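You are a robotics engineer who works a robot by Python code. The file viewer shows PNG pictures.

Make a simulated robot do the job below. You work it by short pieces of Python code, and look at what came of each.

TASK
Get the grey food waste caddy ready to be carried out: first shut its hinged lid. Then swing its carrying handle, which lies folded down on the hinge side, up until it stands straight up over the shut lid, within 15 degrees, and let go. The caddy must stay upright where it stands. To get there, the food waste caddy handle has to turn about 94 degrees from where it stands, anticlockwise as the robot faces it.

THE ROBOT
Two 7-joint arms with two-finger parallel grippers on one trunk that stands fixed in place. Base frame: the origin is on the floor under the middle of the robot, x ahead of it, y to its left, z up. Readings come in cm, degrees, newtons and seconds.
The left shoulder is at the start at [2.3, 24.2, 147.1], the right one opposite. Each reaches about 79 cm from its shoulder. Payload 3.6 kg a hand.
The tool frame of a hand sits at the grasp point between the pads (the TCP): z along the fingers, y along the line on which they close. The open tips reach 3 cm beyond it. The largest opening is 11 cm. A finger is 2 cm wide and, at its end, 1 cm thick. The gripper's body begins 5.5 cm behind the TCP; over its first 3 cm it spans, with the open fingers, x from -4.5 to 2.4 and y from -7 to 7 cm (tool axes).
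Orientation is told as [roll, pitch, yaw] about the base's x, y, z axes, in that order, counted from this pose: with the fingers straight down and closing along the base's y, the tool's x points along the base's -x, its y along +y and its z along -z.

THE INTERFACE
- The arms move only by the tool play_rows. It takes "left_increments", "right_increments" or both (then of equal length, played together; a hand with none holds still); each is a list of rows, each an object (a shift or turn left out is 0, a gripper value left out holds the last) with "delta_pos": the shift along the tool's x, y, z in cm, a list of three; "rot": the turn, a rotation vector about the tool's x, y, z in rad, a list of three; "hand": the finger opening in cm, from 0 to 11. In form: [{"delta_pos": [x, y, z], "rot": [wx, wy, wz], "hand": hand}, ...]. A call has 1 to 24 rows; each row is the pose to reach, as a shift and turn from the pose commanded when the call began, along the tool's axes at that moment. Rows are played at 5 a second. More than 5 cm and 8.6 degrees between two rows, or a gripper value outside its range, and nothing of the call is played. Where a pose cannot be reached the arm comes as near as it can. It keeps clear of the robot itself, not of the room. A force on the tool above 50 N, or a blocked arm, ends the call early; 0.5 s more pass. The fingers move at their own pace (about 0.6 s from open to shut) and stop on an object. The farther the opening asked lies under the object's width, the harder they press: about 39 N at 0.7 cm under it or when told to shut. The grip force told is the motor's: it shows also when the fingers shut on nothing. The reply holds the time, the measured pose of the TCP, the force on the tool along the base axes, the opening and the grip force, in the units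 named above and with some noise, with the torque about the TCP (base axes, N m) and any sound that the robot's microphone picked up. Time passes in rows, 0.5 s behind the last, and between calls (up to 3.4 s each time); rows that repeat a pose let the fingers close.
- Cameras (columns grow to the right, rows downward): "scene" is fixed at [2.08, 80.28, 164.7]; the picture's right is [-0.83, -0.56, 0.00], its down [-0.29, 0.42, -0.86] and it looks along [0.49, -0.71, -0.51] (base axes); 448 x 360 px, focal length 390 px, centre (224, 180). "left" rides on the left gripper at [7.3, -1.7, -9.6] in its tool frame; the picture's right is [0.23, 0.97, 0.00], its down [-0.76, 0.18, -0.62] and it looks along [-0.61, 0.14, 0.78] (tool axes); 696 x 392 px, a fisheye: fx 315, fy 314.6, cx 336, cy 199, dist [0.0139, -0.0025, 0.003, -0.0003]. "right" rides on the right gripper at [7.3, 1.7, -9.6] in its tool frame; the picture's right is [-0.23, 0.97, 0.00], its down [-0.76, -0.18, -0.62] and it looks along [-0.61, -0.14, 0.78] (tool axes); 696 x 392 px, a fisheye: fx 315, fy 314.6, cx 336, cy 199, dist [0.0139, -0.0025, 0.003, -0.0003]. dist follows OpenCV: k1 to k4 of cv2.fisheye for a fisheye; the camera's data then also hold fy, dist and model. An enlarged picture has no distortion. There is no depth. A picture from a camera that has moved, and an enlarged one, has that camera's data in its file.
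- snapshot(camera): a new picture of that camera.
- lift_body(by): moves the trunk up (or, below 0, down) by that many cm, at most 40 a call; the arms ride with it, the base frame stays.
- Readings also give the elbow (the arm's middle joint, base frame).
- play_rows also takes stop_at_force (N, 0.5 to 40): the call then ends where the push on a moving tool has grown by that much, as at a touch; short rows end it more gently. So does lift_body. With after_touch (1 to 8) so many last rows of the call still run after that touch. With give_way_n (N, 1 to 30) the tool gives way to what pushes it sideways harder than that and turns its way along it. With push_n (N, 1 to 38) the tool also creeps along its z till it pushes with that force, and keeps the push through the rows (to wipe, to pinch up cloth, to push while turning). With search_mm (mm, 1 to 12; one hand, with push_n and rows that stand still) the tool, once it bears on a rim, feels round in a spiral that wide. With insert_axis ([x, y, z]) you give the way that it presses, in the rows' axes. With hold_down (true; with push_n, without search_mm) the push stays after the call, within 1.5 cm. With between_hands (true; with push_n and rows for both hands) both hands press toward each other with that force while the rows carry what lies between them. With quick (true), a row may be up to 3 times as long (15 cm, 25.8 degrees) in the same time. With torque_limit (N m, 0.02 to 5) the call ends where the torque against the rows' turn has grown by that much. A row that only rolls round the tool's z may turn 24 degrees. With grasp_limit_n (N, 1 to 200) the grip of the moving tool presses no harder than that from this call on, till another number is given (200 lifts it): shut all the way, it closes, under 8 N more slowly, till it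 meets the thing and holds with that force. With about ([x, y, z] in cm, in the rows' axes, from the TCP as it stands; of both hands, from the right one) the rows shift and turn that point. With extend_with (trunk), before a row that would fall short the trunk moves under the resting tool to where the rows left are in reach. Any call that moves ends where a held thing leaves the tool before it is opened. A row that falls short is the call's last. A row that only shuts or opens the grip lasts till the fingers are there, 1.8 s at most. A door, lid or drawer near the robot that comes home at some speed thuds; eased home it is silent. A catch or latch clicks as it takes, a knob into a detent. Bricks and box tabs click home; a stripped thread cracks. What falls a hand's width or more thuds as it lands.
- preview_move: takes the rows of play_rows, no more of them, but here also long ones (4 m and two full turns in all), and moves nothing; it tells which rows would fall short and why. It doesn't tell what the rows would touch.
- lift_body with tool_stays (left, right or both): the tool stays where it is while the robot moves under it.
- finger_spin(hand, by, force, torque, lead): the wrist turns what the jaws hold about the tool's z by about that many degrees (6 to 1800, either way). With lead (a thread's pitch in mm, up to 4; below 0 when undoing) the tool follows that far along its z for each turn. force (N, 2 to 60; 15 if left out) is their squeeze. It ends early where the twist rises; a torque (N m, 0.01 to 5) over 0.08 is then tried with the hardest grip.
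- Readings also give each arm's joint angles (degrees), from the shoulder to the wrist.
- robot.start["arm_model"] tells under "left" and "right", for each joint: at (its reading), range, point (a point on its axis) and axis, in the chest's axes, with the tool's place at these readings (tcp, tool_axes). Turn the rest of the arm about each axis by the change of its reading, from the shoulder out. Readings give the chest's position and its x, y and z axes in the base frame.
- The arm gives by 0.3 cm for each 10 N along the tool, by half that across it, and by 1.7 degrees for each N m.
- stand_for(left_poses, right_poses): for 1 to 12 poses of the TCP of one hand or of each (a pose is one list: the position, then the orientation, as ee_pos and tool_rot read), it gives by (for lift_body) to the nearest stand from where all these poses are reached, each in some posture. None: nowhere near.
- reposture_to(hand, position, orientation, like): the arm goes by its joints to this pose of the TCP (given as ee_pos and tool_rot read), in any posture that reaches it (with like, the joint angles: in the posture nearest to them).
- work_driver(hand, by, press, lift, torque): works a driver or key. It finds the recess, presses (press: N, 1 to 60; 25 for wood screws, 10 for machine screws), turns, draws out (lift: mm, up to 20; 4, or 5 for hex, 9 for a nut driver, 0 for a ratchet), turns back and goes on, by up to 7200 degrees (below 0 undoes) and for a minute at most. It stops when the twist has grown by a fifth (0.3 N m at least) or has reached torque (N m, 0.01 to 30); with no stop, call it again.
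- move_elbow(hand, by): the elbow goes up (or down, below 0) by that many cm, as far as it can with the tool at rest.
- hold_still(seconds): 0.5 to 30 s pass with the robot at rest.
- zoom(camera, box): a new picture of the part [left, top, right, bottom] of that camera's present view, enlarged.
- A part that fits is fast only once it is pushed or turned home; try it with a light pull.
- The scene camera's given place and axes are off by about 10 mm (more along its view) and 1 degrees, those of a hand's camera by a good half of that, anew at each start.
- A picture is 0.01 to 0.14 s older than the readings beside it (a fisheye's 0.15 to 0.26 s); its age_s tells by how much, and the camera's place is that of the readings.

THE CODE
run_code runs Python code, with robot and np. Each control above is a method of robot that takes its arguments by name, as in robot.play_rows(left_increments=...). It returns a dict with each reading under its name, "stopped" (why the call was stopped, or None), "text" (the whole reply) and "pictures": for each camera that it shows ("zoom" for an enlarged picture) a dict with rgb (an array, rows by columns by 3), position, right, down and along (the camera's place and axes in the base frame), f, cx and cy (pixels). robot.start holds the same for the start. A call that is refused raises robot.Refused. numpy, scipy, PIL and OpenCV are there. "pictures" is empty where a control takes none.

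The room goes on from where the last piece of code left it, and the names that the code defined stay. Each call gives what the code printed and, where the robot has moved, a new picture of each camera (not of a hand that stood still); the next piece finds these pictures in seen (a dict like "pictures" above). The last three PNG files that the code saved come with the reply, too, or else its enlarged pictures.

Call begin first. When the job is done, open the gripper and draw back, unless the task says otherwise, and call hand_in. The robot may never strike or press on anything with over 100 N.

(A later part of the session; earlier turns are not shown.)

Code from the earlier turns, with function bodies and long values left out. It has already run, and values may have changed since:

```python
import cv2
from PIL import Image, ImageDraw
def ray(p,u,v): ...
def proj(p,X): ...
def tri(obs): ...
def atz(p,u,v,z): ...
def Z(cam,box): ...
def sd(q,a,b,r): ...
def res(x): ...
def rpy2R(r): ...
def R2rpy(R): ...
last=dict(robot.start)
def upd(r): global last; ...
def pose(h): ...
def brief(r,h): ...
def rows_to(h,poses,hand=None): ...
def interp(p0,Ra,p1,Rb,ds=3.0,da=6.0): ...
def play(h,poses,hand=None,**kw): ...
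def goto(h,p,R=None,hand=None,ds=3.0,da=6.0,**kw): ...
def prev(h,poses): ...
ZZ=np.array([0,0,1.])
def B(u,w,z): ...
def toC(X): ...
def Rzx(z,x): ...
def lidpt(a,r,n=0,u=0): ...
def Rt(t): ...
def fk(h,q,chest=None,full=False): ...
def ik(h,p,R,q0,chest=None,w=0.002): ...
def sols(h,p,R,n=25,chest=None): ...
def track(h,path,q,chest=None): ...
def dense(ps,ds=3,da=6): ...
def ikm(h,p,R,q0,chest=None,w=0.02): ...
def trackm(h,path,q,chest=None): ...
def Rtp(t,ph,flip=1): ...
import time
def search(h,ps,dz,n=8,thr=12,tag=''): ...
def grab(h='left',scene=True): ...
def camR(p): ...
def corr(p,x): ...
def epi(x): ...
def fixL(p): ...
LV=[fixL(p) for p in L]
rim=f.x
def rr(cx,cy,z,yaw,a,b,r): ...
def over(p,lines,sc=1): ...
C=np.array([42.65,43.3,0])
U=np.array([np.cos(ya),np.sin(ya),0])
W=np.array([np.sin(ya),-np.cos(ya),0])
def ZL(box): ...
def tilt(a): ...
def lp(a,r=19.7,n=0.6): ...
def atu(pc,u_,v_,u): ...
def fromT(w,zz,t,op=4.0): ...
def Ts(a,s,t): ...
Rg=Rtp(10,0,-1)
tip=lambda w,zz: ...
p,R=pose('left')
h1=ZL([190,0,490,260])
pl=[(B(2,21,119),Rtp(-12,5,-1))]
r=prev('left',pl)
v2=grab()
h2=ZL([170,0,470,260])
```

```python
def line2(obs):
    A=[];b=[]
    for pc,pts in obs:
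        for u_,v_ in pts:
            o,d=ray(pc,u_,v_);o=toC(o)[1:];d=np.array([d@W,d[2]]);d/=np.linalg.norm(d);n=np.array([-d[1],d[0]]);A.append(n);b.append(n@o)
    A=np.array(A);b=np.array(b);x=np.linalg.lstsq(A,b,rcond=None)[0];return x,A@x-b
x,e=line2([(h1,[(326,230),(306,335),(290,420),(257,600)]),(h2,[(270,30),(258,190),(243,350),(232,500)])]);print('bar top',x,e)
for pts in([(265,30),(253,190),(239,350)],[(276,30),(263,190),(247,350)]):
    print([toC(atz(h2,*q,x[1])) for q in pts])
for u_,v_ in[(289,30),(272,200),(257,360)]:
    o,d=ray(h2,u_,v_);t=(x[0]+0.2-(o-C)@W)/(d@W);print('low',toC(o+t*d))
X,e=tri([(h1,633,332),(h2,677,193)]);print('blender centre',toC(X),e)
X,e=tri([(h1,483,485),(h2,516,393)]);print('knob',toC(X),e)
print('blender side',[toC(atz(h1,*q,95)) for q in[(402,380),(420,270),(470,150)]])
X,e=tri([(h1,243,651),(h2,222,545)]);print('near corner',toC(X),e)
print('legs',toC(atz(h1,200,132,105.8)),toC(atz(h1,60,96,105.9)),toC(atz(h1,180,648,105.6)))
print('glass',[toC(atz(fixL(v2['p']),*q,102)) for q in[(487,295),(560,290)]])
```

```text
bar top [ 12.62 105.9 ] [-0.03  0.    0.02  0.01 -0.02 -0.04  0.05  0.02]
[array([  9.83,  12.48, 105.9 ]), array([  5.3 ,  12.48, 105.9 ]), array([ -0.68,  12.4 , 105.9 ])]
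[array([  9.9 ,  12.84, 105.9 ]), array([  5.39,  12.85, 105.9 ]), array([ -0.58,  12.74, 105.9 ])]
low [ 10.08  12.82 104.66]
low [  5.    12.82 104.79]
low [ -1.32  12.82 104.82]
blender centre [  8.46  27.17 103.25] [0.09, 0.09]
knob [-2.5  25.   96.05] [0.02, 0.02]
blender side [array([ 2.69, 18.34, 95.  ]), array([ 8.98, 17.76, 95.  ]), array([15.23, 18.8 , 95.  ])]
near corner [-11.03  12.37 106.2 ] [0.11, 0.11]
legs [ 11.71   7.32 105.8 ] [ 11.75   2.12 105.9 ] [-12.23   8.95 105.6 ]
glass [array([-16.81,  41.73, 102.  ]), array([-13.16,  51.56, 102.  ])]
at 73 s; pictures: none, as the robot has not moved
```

```python
goto('left',B(0,8,132),Rtp(0,0,-1))
PV=np.array([0.0,106.1])
def hp(a,ph,fl,rad=12.1,u=-11.2,back=0,tcp=1.5):
    a=np.radians(a);ph=np.radians(ph);rr_=np.cos(a)*W+np.sin(a)*ZZ
    d=np.cos(ph)*U-np.sin(ph)*rr_;x=np.sin(ph)*U+np.cos(ph)*rr_
    g=B(u,PV[0],PV[1])+rad*rr_
    return (g-(tcp+back)*d,Rzx(d,fl*x))
t0=time.time()
for h,dzs in(('right',(-8,-18,-28)),('left',(0,-12))):
  for ph in(0,25):
    for fl in(1,-1):
      for dz in dzs:
        ps=[hp(-4,ph,fl,back=7)]+[hp(a,ph,fl) for a in(-4,15,35,55,75,92)]+[hp(92,ph,fl,back=7)]
        search(h,ps,dz,n=7,thr=15,tag=f'fl{fl} ph{ph}')
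print(time.time()-t0)
```

```text
left t 75.5 pos [48.56, 38.26, 132.06] rot [-0.2, -0.1, -130.6] F [-0.4, 0.1, 0.1] T [0.02, 0.0, -0.04] w 10.99 gf 0.0 stop None
left fl1 ph0 dz 0 (21, 19, 0.0) [ 13.  10. -61.  74.  64. 129. -32.] [ -9.  29. -48. 123.  54. 129.  41.] elb [ 10.47  27.22 117.02] [ -0.49  37.38 118.88]
left fl1 ph0 dz 0 (21, 16, 0.0) [   0.   -1.  -36.   74.  -60. -103. -136.] [-23.  12. -29. 123. -62. -96. -65.] elb [  4.67  21.93 115.97] [ -7.82  29.23 117.95]
left fl-1 ph0 dz 0 (21, 16, 0.0) [   2.    2.  -40.   74.  -53. -108.   46.] [-23.  13. -30. 123. -60. -98. 115.] elb [  5.67  23.21 115.99] [ -7.45  29.81 117.94]
left fl-1 ph0 dz 0 (21, 16, 0.0) [  19.   13.  -71.   74.   -5. -141.   73.] [  -9.   29.  -48.  123.  -33. -129.  134.] elb [ 13.07  28.44 118.  ] [ -0.56  37.33 118.86]
34.70684599876404
at 75 s; pictures: scene, left
```

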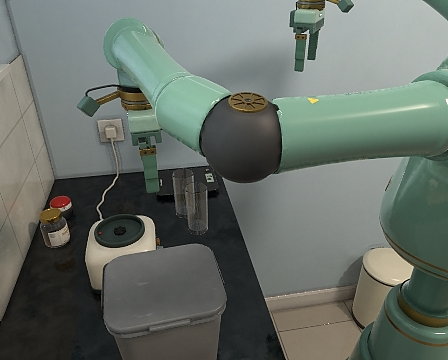

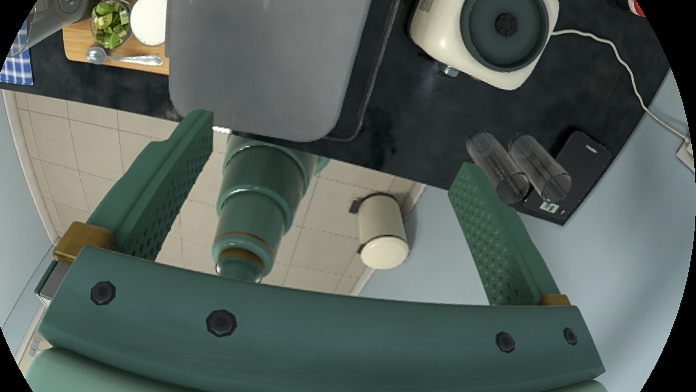

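```python
print('rim back edge',[toC(atz(h2,*q,108.0)) for q in[(137,120),(141,250)]],[toC(atz(h1,*q,108.0)) for q in[(218,300),(205,400)]])
print('lid back edge',[toC(atz(h2,*q,109.2)) for q in[(117,120),(123,250)]],[toC(atz(h1,*q,109.2)) for q in[(217,250),(196,420)]])
PV=np.array([0.0,106.2]);RAD=12.65
def hq(a,back=0,rad=None,u=0,tcp=2.0,dt=0):
    rad=RAD if rad is None else rad
    aa=np.radians(a);g=B(u,PV[0]+rad*np.cos(aa),PV[1]+rad*np.sin(aa));R=Rtp(a+dt,0,-1)
    return (g-(tcp+back)*R[:,2],R)
ps=[hq(-4,back=9)]+[hq(a) for a in(-4,10,25,40,55,70,80,90)]+[hq(90,back=4)]
r=prev('left',ps)
t=trackm('left',ps,np.array(last['left_joint angles']));print(t[:3])
for q in t[3]:
    f_=fk('left',q,full=True);print(q.round(),'elb',toC(f_[2][3]),'wr',toC(f_[2][5]))
X,e=tri([(LV[2],8,105),(LV[3],8,130),(LV[6],15,78)]);print('jug spout',toC(X),e)
X,e=tri([(LV[2],45,72),(LV[3],45,90),(LV[6],35,42)]);print('jug?',toC(X),e)
X,e=tri([(LV[2],78,97),(LV[3],85,115),(LV[6],61,68)]);print('jug base',toC(X),e)
X,e=tri([(LV[4],135,139),(LV[5],93,152),(LV[6],164,88)]);print('milk',toC(X),e)
```

```text
rim back edge [array([  6.64,   9.31, 108.  ]), array([  2.75,   9.36, 108.  ])] [array([  6.16,   9.21, 108.  ]), array([  2.23,   9.18, 108.  ])]
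lid back edge [array([  6.59,   9.37, 109.2 ]), array([  2.91,   9.41, 109.2 ])] [array([  7.91,   9.21, 109.2 ]), array([  1.69,   9.17, 109.2 ])]
every row is in reach
(33, 33, 0.01)
[  75.   42.  -85.   66. -131.  101.   42.] elb [-10.86 -11.6  140.5 ] wr [  0.    14.71 135.25]
[  65.   37.  -84.   55. -129.   89.   43.] elb [-12.58 -10.07 136.08] wr [  0.    14.08 126.27]
[  61.   49.  -75.   72. -125.   79.   48.] elb [-11.35 -16.74 136.57] wr [  0.     8.81 129.08]
[  53.   59.  -67.   84. -115.   65.   50.] elb [-11.62 -23.11 137.05] wr [  0.     2.59 130.58]
[ 42.  69. -58.  91. -97.  47.  44.] elb [-12.83 -28.61 138.02] wr [  0.    -3.81 130.42]
[ 23.  75. -43.  93. -65.  33.  19.] elb [-14.65 -32.83 138.57] wr [  0.    -9.95 128.61]
[ -7.  69. -11.  91. -42.  40. -12.] elb [-18.11 -35.76 135.03] wr [  0.01 -15.41 125.27]
[-13.  61.  -1.  86. -39.  50. -26.] elb [-20.74 -36.34 131.7 ] wr [  0.01 -18.49 122.3 ]
[-14.  54.   4.  80. -37.  63. -39.] elb [-22.72 -35.83 128.91] wr [  0.   -21.   118.85]
[-21.  55.   9.  78. -36.  69. -42.] elb [-23.56 -37.6  129.95] wr [  0.01 -25.   118.85]
jug spout [  5.9  -27.33 122.97] [1.06, 1.46, 1.39]
jug? [  8.25 -32.6  111.35] [0.72, 1.19, 0.48]
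jug base [  2.28 -36.94  96.51] [0.17, 0.41, 0.56]
milk [ -1.16 -18.68  98.46] [0.11, 0.04, 0.15]
at 75 s; pictures: scene
```

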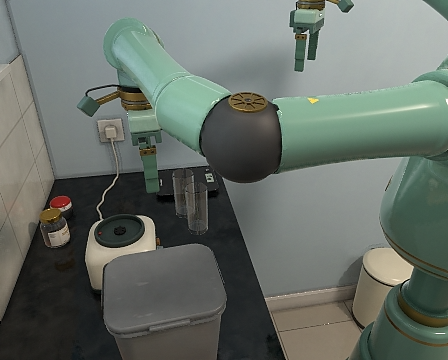

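```python
js=[]
for pp in[(B(10,-18,138),Rtp(0,20,-1)),(B(2,-26,138),Rtp(5,25,-1))]:
    r=prev('left',[pp])
    if 'every row' in r['text']:
        goto('left',*pp);v=grab();js.append(fixL(v['p']))
Image.fromarray(np.vstack([cv2.resize(j['rgb'][:300,:500],None,fx=2,fy=2) for j in js])).save('m.png')
```

```text
every row is in reach
left t 78.0 pos [35.91, 62.46, 137.98] rot [0.0, 19.7, -131.2] F [-1.4, 0.4, -0.1] T [0.02, 0.01, -0.01] w 10.99 gf 0.0 stop None
every row is in reach
left t 80.0 pos [24.14, 61.96, 137.88] rot [5.4, 25.0, -128.7] F [0.4, 0.0, 0.4] T [-0.04, 0.0, -0.02] w 10.99 gf 0.2 stop None
at 81 s; pictures: scene, left, m.png
```

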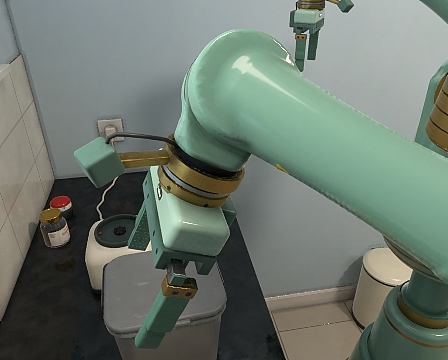

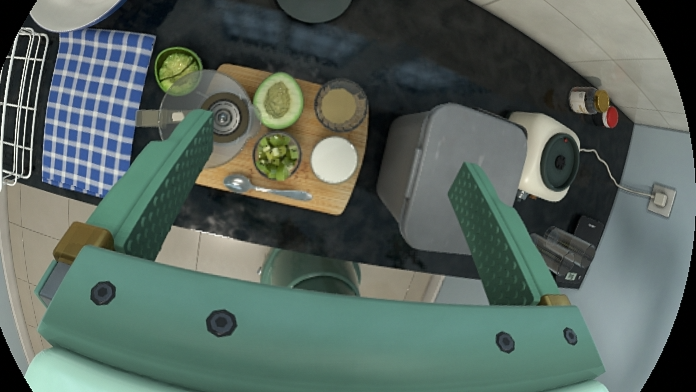

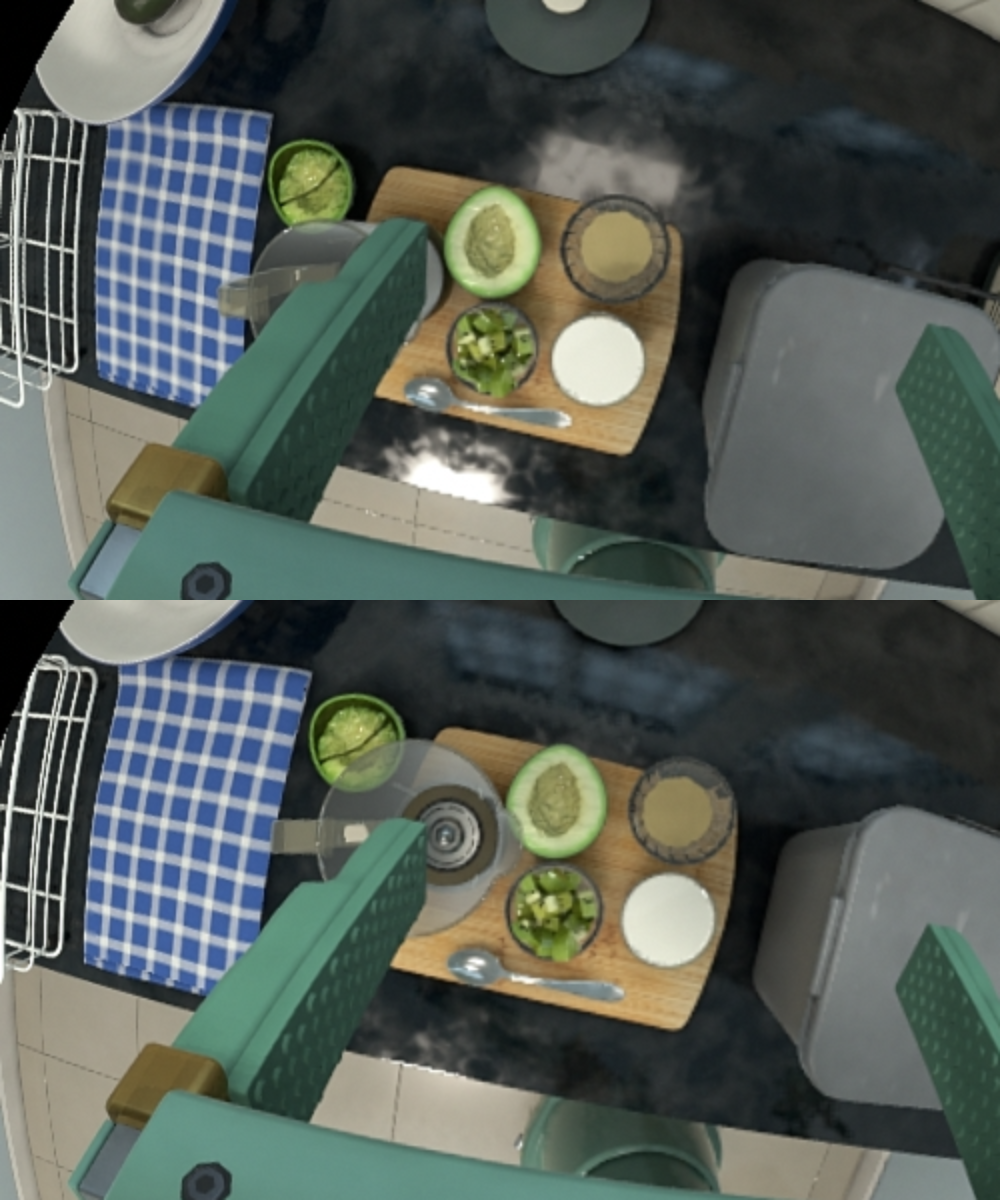

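```python
X,e=tri([(js[1],223,117),(LV[2],78,97),(LV[3],85,115),(LV[6],61,68)]);print('jug blade',toC(X),e)
X,e=tri([(js[0],125,147),(js[1],159,118)]);print('rim at handle',toC(X),e)
zj=X[2]
for q in[(260,118),(207,70),(159,118),(210,166)]: print(toC(atz(js[1],*q,zj)),toC(atz(js[1],*q,113)))
def circ(c,r,zz): return np.array([B(c[0]+r*np.cos(t),c[1]+r*np.sin(t),zz) for t in np.linspace(0,6.283,40)])
cc=toC(atz(js[1],207,118,zj));print(cc)
ims=[over(p,[circ(cc,5.9,zj)],2)[:400,:600] for p in(js[0],js[1],LV[2],LV[6])]
Image.fromarray(np.vstack([np.hstack(ims[:2]),np.hstack(ims[2:])])).save('m.png')
```

```text
jug blade [  2.13 -37.92  95.2 ] [0.35, 0.07, 0.34, 0.7]
rim at handle [  1.92 -44.95 107.64] [0.3, 0.3]
[  3.51 -31.16 107.64] [  3.64 -30.87 113.  ]
[  8.66 -39.15 107.64] [  8.12 -37.82 113.  ]
[  1.71 -44.73 107.64] [  2.07 -42.67 113.  ]
[ -3.67 -36.78 107.64] [ -2.61 -35.75 113.  ]
[  2.51 -38.05 107.64]
at 81 s; pictures: m.png
```

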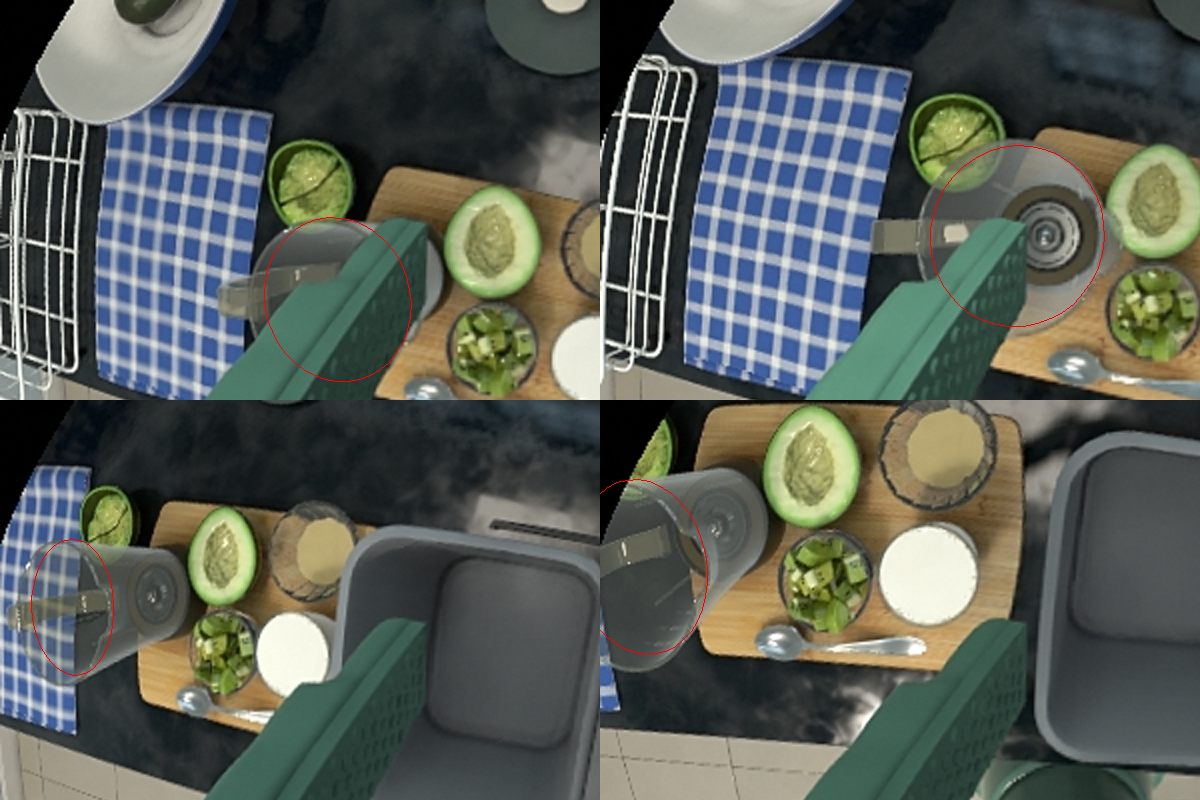

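```python
PV=np.array([-0.1,106.2]);RAD=12.75
def hq(a,back=0,rad=None,u=-1.0,tcp=1.8,dt=0):
    rad=RAD if rad is None else rad
    aa=np.radians(a);g=B(u,PV[0]+rad*np.cos(aa),PV[1]+rad*np.sin(aa));R=Rtp(a+dt,0,-1)
    return (g-(tcp+back)*R[:,2],R)
r=goto('left',B(0,0,130),Rtp(0,5,-1),hand=2.4)
r=goto('left',*hq(-4,back=10))
r=goto('left',*hq(-4,back=3.5),ds=1,stop_at_force=4)
v=grab();print(last['left_joint angles'],toC(pose('left')[0]),toC(hq(-4,back=3.5)[0]))
z=ZL([240,10,440,210])
bar=[np.array([B(u,w_,z_) for u in np.linspace(-11,11,12)]) for w_,z_ in((12.42,105.9),(12.82,105.9))]
Image.fromarray(over(z,bar)).save('m.png')
```

```text
left t 83.1 pos [42.64, 43.19, 130.14] rot [0.1, 4.9, -130.3] F [-0.1, -0.3, -0.5] T [-0.03, -0.02, -0.03] w 2.41 gf 0.1 stop None
left t 85.0 pos [52.14, 33.58, 117.14] rot [-4.1, 0.4, -131.2] F [0.4, -0.4, -0.9] T [-0.01, -0.02, -0.01] w 2.41 gf 0.0 stop None
left t 88.1 pos [51.89, 34.06, 110.58] rot [-3.7, -0.3, -131.1] F [-0.5, -0.5, 0.9] T [0.01, 0.0, 0.0] w 2.41 gf 0.1 stop None
[67.1, 39.8, -81.2, 63.3, -133.1, 95.7, 43.8] [ -0.95  12.99 110.57] [ -1.    12.99 110.6 ]
at 89 s; pictures: scene, left, m.png
```

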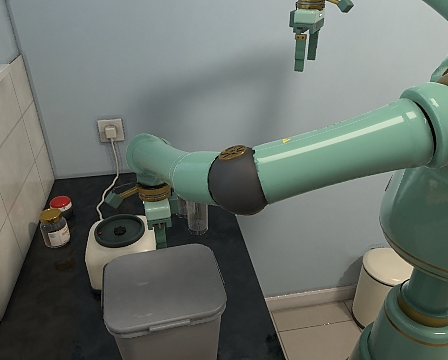

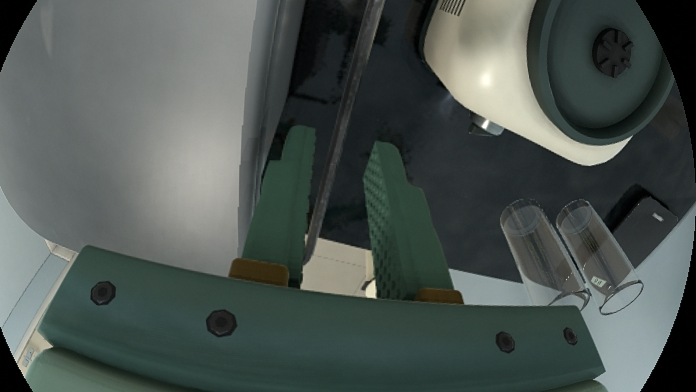

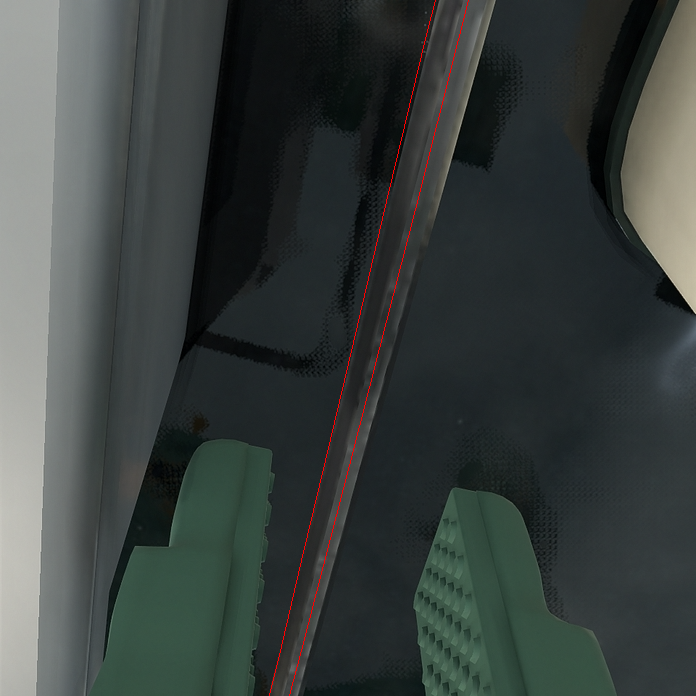

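```python
RAD=12.82
r=goto('left',*hq(-4),ds=0.5,stop_at_force=3)
v=grab();print(toC(pose('left')[0]),toC(hq(-4)[0]))
z=ZL([260,40,420,200])
bar=[np.array([B(u,w_,z_) for u in np.linspace(-11,11,12)]) for w_,z_ in((12.5,105.9),(12.9,105.9))]
Image.fromarray(over(z,bar)).save('m.png')
```

```text
left t 90.5 pos [51.71, 34.22, 107.18] rot [-4.2, 0.3, -131.1] F [0.1, 0.2, 0.1] T [0.04, -0.01, 0.01] w 2.41 gf 0.0 stop None
[ -0.94  12.77 107.18] [ -1.    12.81 107.1 ]
at 91 s; pictures: scene, left, m.png
```

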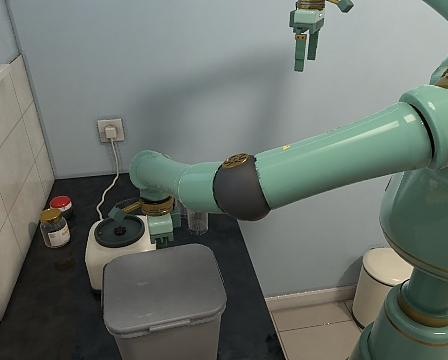

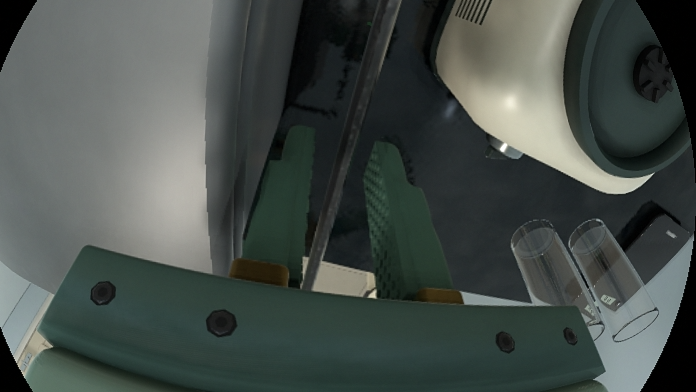

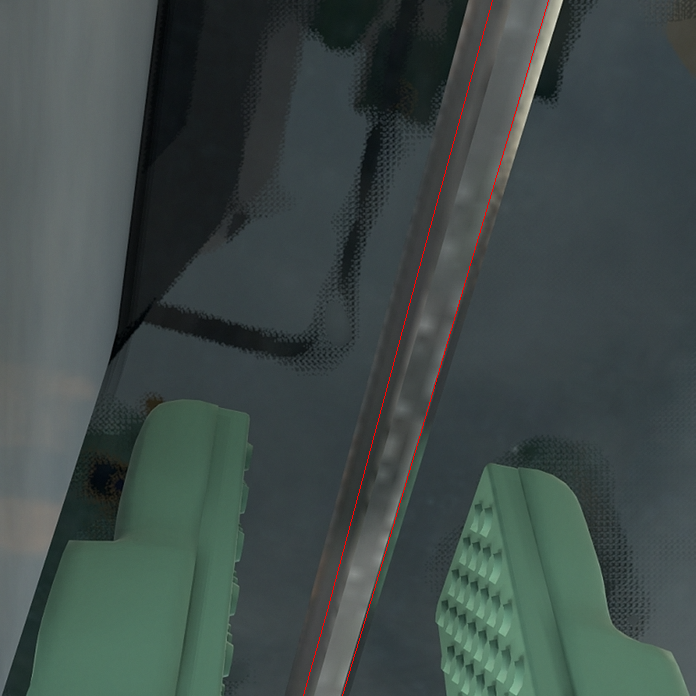

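```python
r=upd(robot.play_rows(left_increments=[{'hand':1.4},{'hand':0},{'hand':0},{'hand':0},{'hand':0},{'hand':0}],grasp_limit_n=12));brief(r,'left')
def ftool():
    r=upd(robot.hold_still(seconds=1.0));p,R=pose('left');g=toC(p+1.8*R[:,2])
    print('F tool (u,radial,-tang)',R.T@np.array(r['left_force']),'T',R.T@np.array(r['left_torque']),'w',r['left_gripper_width'],'grip pt',g,'ang',np.degrees(np.arctan2(g[2]-PV[1],g[1]-PV[0])).round(1),'r',np.hypot(g[2]-PV[1],g[1]-PV[0]).round(2))
ftool()
r=play('left',[hq(a) for a in np.arange(-2,13,2)],stop_at_force=6)
ftool();v=grab()
```

```text
left t 93.5 pos [51.71, 34.25, 107.17] rot [-4.2, 0.2, -130.7] F [1.3, 1.7, 1.7] T [0.03, 0.01, -0.11] w 0.6 gf 25.4 stop None
F tool (u,radial,-tang) [ 1.76 -1.85 -0.76] T [-0.02  0.02  0.13] w 0.6 grip pt [ -0.91  12.65 105.38] ang -3.7 r 12.77
left t 96.6 pos [51.07, 34.89, 110.61] rot [12.1, 0.1, -130.9] F [-0.2, -0.4, -0.5] T [0.07, -0.08, 0.11] w 0.6 gf 25.6 stop None
F tool (u,radial,-tang) [0.73 0.61 0.44] T [0.02 0.08 0.03] w 0.6 grip pt [ -0.99  12.37 108.77] ang 11.6 r 12.73
at 98 s; pictures: scene, left
```

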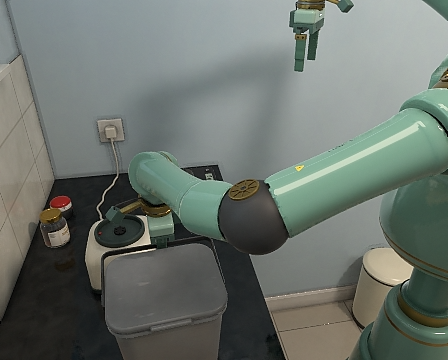

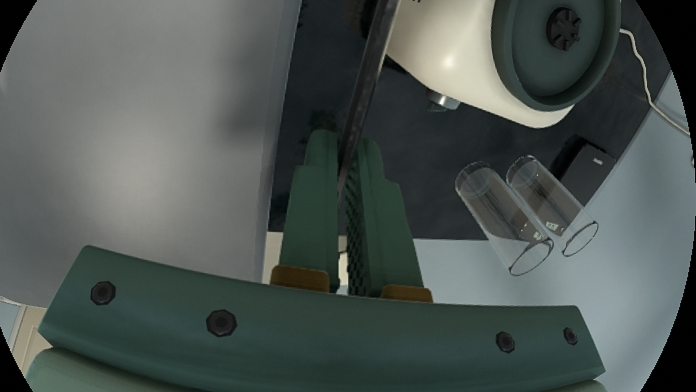

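```python
r=play('left',[hq(a) for a in np.arange(14,31,2)],stop_at_force=6)
ftool()
if not r['stopped']:
    r=play('left',[hq(a) for a in np.arange(32,51,2)],stop_at_force=6)
    ftool()
v=grab();print(last['left_joint angles'],toC(last['left_elbow']))
```

```text
left t 100.4 pos [49.74, 35.87, 114.06] rot [30.2, -0.2, -130.9] F [-0.3, 0.2, -1.6] T [-0.09, 0.01, -0.04] w 0.6 gf 25.8 stop None
F tool (u,radial,-tang) [-1.15 -0.38  1.05] T [-0.07  0.01 -0.06] w 0.6 grip pt [ -0.95  11.15 112.51] ang 29.3 r 12.9
left t 103.9 pos [47.13, 38.04, 117.19] rot [50.1, -0.1, -130.8] F [-0.3, 0.0, -1.2] T [0.03, -0.01, 0.02] w 0.61 gf 26.1 stop None
F tool (u,radial,-tang) [-0.28  0.22 -0.21] T [-0.04  0.04  0.01] w 0.61 grip pt [ -1.03   8.24 116.02] ang 49.7 r 12.88
[27.0, 73.3, -45.5, 95.7, -81.8, 36.4, 35.0] [-14.56 -32.03 138.57]
at 105 s; pictures: scene, left
```

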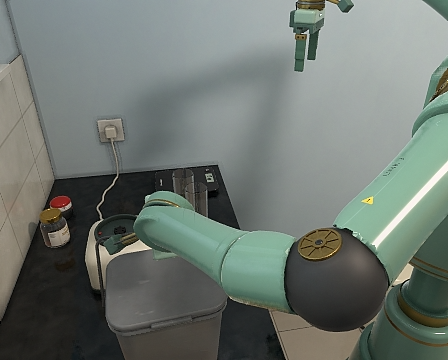

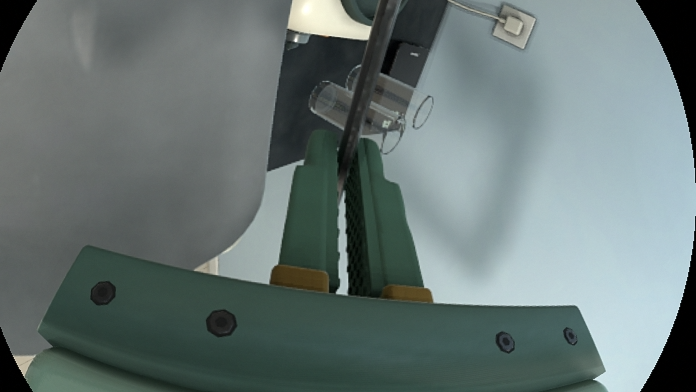

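```python
ps=[hq(a) for a in np.arange(52,91,2)]
r=prev('left',ps)
if 'every row' in r['text']:
    r=play('left',ps[:11],stop_at_force=6)
    ftool()
    if not r['stopped']:
        r=play('left',[hq(a) for a in np.arange(73.5,90.1,1.5)],stop_at_force=6)
        ftool()
v=grab();print(last['left_joint angles'],toC(last['left_elbow']))
```

```text
every row is in reach
left t 108.1 pos [43.4, 41.23, 119.05] rot [72.0, 0.0, -131.0] F [-0.7, 0.5, -4.7] T [-0.08, 0.01, -0.01] w 0.62 gf 26.3 stop None
F tool (u,radial,-tang) [ 0.13 -4.23  0.58] T [-0.03 -0.01 -0.07] w 0.62 grip pt [ -1.05   3.67 118.5 ] ang 73.0 r 12.86
left t 112.4 pos [40.58, 43.76, 118.94] rot [90.0, 0.0, -131.0] F [0.9, 0.0, -4.0] T [0.04, 0.14, 0.02] w 0.61 gf 26.5 stop None
F tool (u,radial,-tang) [-0.33 -3.7  -0.38] T [ 0.12 -0.   -0.06] w 0.61 grip pt [ -1.04  -0.07 118.98] ang 89.9 r 12.78
[-16.6, 55.9, 3.1, 83.0, -32.8, 60.2, -39.9] [-22.69 -36.6  129.81]
at 114 s; pictures: scene, left
```

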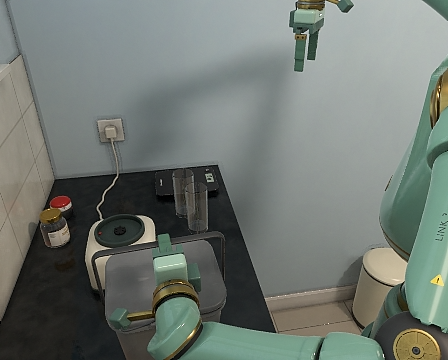

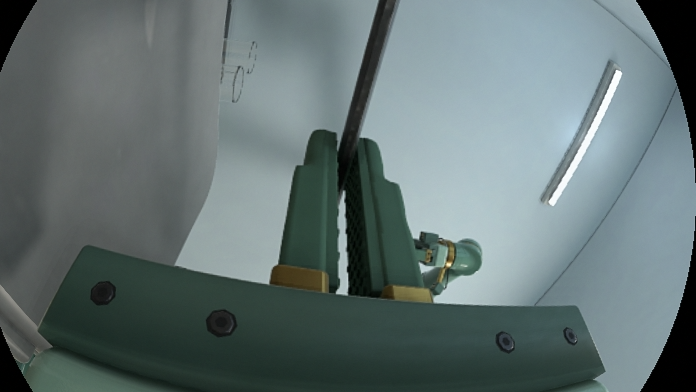

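```python
for i in range(8):
    r=upd(robot.play_rows(left_increments=[{'delta_pos':[0,-0.1,0]}]*1))
    r=upd(robot.hold_still(seconds=0.8));print(i,r['left_ee_pos'],r['left_force'],r['left_torque'])
    if r['left_force'][2]>-0.9: break
ftool()
zs7=Z('scene',[70,210,250,360])
```

```text
0 [40.54, 43.73, 118.93] [0.2, -0.2, -4.7] [0.06, 0.06, -0.02]
1 [40.63, 43.75, 118.74] [0.7, 0.6, -3.4] [0.13, 0.09, -0.04]
2 [40.77, 43.65, 118.65] [0.1, -0.7, -2.2] [0.04, 0.0, -0.01]
3 [40.78, 43.64, 118.64] [0.3, 0.0, -2.3] [-0.01, 0.01, -0.03]
4 [40.54, 43.73, 118.54] [-0.6, -1.1, 0.0] [0.05, -0.03, -0.02]
F tool (u,radial,-tang) [-1.42  1.    0.05] T [-0.02 -0.02  0.01] w 0.61 grip pt [ -1.07  -0.08 118.55] ang 89.9 r 12.35
at 121 s; pictures: scene, left, 201_zoom.png
```

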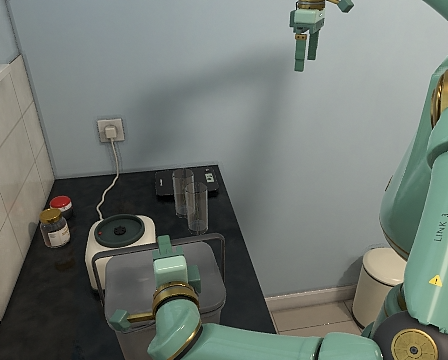

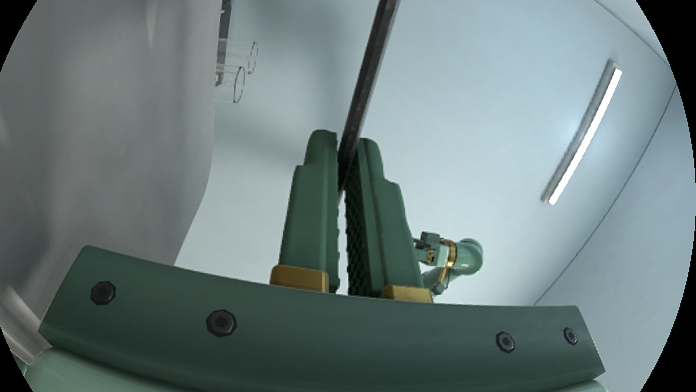

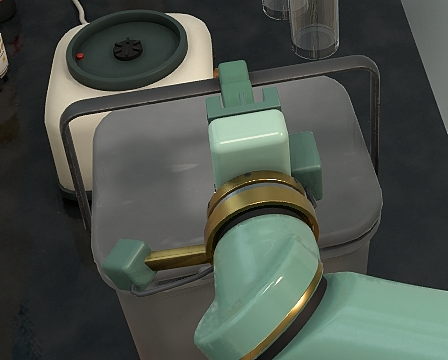

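```python
r=upd(robot.play_rows(left_increments=[{'hand':1.0},{'hand':1.6},{'hand':2.4},{'hand':3.0},{'hand':3.0}]));brief(r,'left')
r=upd(robot.hold_still(seconds=2));brief(r,'left')
v=grab();z=ZL([260,40,420,200])
p,R=pose('left')
r=play('left',[(p-k*R[:,2]+0.1*k*ZZ,R) for k in(0.7,1.4,2.1,2.8,3.5)],stop_at_force=4)
v=grab()
```

```text
left t 123.3 pos [40.61, 43.74, 118.59] rot [90.2, 0.0, -131.2] F [0.6, -0.9, 0.2] T [-0.01, -0.02, -0.03] w 3.05 gf 0.1 stop None
left t 125.3 pos [40.6, 43.73, 118.6] rot [90.2, 0.0, -131.2] F [0.7, -0.8, -0.1] T [0.0, -0.02, -0.02] w 3.05 gf 0.1 stop None
left t 127.7 pos [37.87, 46.13, 118.87] rot [90.2, 0.1, -131.2] F [0.5, 0.7, -0.4] T [0.03, 0.02, 0.03] w 3.05 gf 0.1 stop None
at 128 s; pictures: scene, left, 208_zoom.png
```

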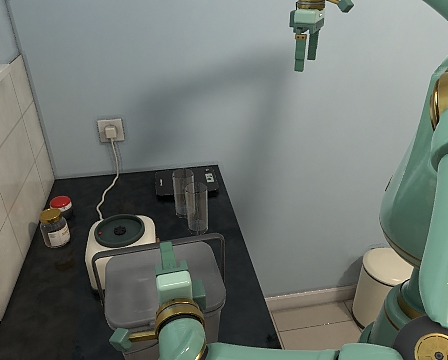

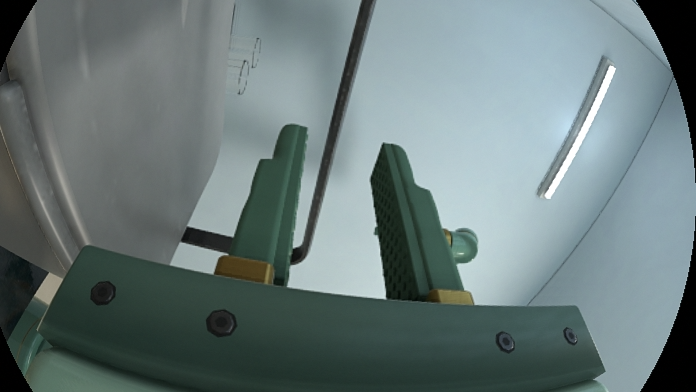

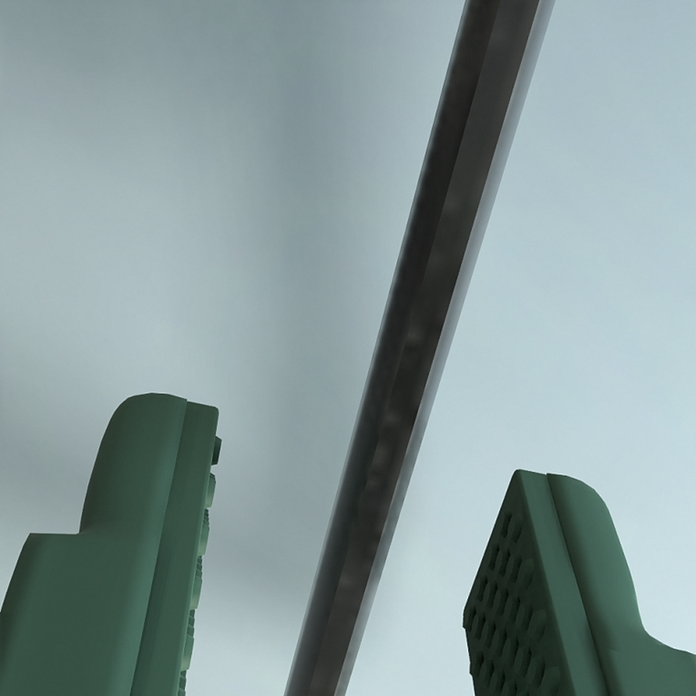

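```python
ps=[(B(-1,-7,128),Rtp(75,0,-1)),(B(2,-7,134),Rtp(40,5,-1)),(B(8,-4,137),Rtp(15,5,-1))]
r=prev('left',ps)
fin=[]
if 'every row' in r['text']:
    for pp in ps: r=goto('left',*pp,ds=2,da=5,hand=(3 if pp is ps[0] else 11))
    fin.append(fixL(grab()['p']))
    goto('left',B(8,12,139),Rtp(0,18,-1));fin.append(fixL(grab()['p']))
def hmodel(a):
    a=np.radians(a);d=np.cos(a)*W+np.sin(a)*ZZ;o=B(0,-0.1,105.8)
    pts=[o-11.8*U,o-11.8*U+12.75*d,o+11.8*U+12.75*d,o+11.8*U]
    return np.vstack([np.linspace(p,q,10) for p,q in zip(pts[:-1],pts[1:])])
Image.fromarray(np.vstack([over(p,[rr(*rim)+[0,0,0.8],hmodel(90)],2)[:600,200:1100] for p in fin])).save('m.png')
```

```text
every row is in reach
left t 129.9 pos [36.82, 47.03, 128.08] rot [75.1, 0.1, -130.6] F [-0.5, 0.3, 0.6] T [0.01, -0.02, 0.01] w 3.05 gf 0.1 stop None
left t 132.0 pos [38.62, 49.45, 134.01] rot [40.1, 3.7, -127.8] F [0.3, 0.1, -0.4] T [0.02, 0.0, -0.02] w 10.98 gf 0.1 stop None
left t 133.7 pos [44.87, 52.02, 136.83] rot [14.9, 4.9, -129.5] F [-0.3, -0.5, 0.4] T [0.01, -0.03, -0.03] w 10.98 gf 0.0 stop None
left t 136.0 pos [56.86, 41.19, 138.79] rot [-0.1, 18.1, -130.8] F [-0.9, 0.6, 1.1] T [0.02, 0.03, 0.05] w 10.98 gf 0.1 stop None
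at 137 s; pictures: scene, left, m.png
```

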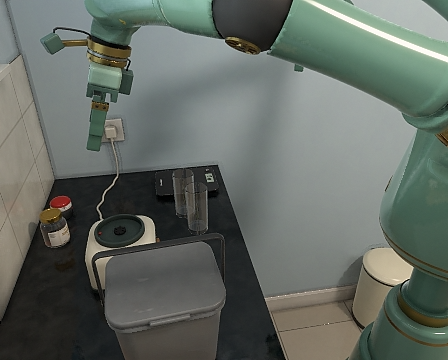

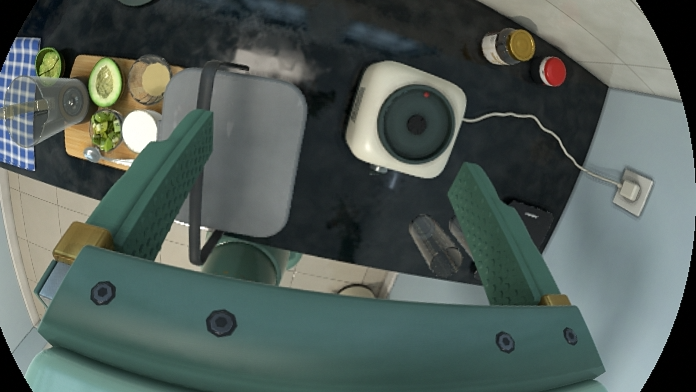

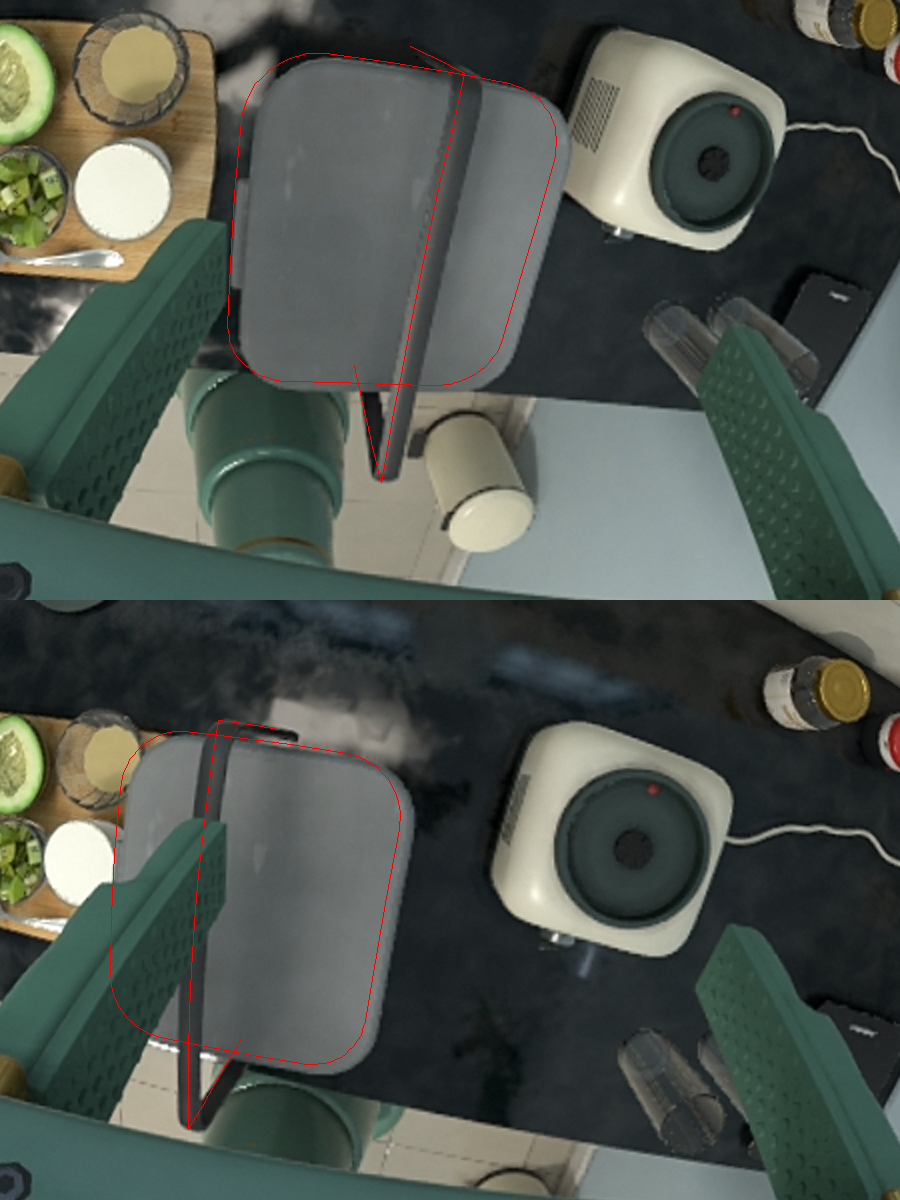

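```python
a0=[((x+200)/2,y/2) for x,y in[(461,130),(440,220),(415,330),(393,440)]]
a1=[((x+200)/2,(y-600)/2) for x,y in[(214,760),(208,800),(190,1020),(189,1090)]]
x,e=line2([(fin[0],a0),(fin[1],a1)]);print('bar',x,e)
fr=[toC(atz(fin[0],(x_+200)/2,y_/2,109.4)) for x_,y_ in[(252,160),(240,310),(564,180),(528,310)]];print(fr)
wc=np.mean([f_[1] for f_ in fr]);print('centre w',wc,'handle angle',np.degrees(np.arctan2(x[1]-105.8,x[0]-wc)))
pp=(B(-14,2,144),Rtp(0,10,-1))
r=prev('left',[pp])
if 'every row' in r['text']: goto('left',*pp)
za=Z('scene',[70,210,250,360])
r=upd(robot.hold_still(seconds=8));brief(r,'left')
zb=Z('scene',[70,210,250,360])
print('picture change',np.abs(cv2.GaussianBlur(za['rgb'],(5,5),0).astype(int)-cv2.GaussianBlur(zb['rgb'],(5,5),0)).max())
```

```text
bar [  0.11 118.97] [-0.08 -0.04  0.05  0.07 -0.03 -0.01  0.02  0.02]
[array([  4.39,  -8.69, 109.4 ]), array([ -5.45,  -8.8 , 109.4 ]), array([  5.52,  10.73, 109.4 ]), array([ -4.22,  10.91, 109.4 ])]
centre w 1.0343080711982116 handle angle 93.99991137938268
every row is in reach
left t 138.9 pos [35.07, 31.81, 144.02] rot [0.0, 10.3, -131.2] F [0.1, 0.8, 0.5] T [0.01, -0.02, 0.02] w 10.98 gf 0.2 stop None
left t 146.9 pos [35.11, 31.79, 144.0] rot [-0.1, 9.9, -131.1] F [-0.3, -0.5, 0.2] T [0.0, 0.03, -0.01] w 10.98 gf 0.2 stop None
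picture change 6
at 147 s; pictures: scene, left, 229_zoom.png, 231_zoom.png
```

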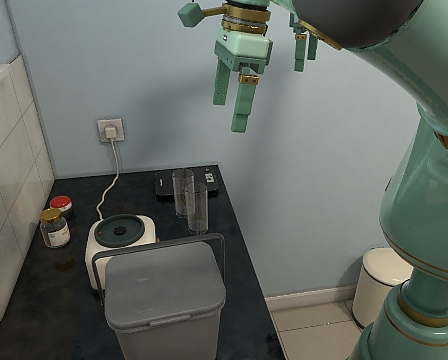

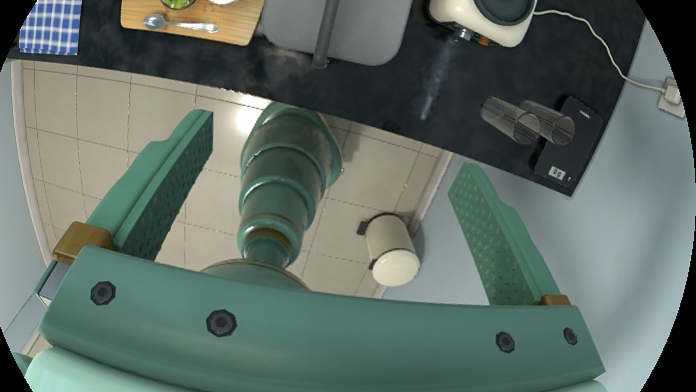

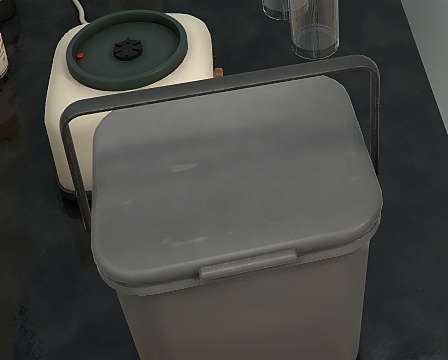

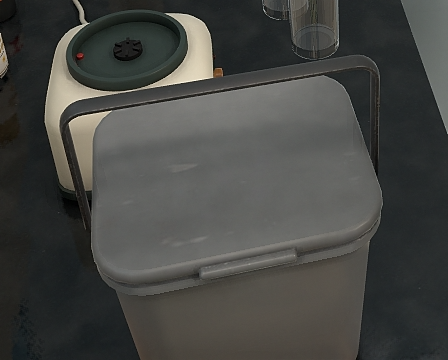

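Request:
hand_in()

```text
Handed in.
```

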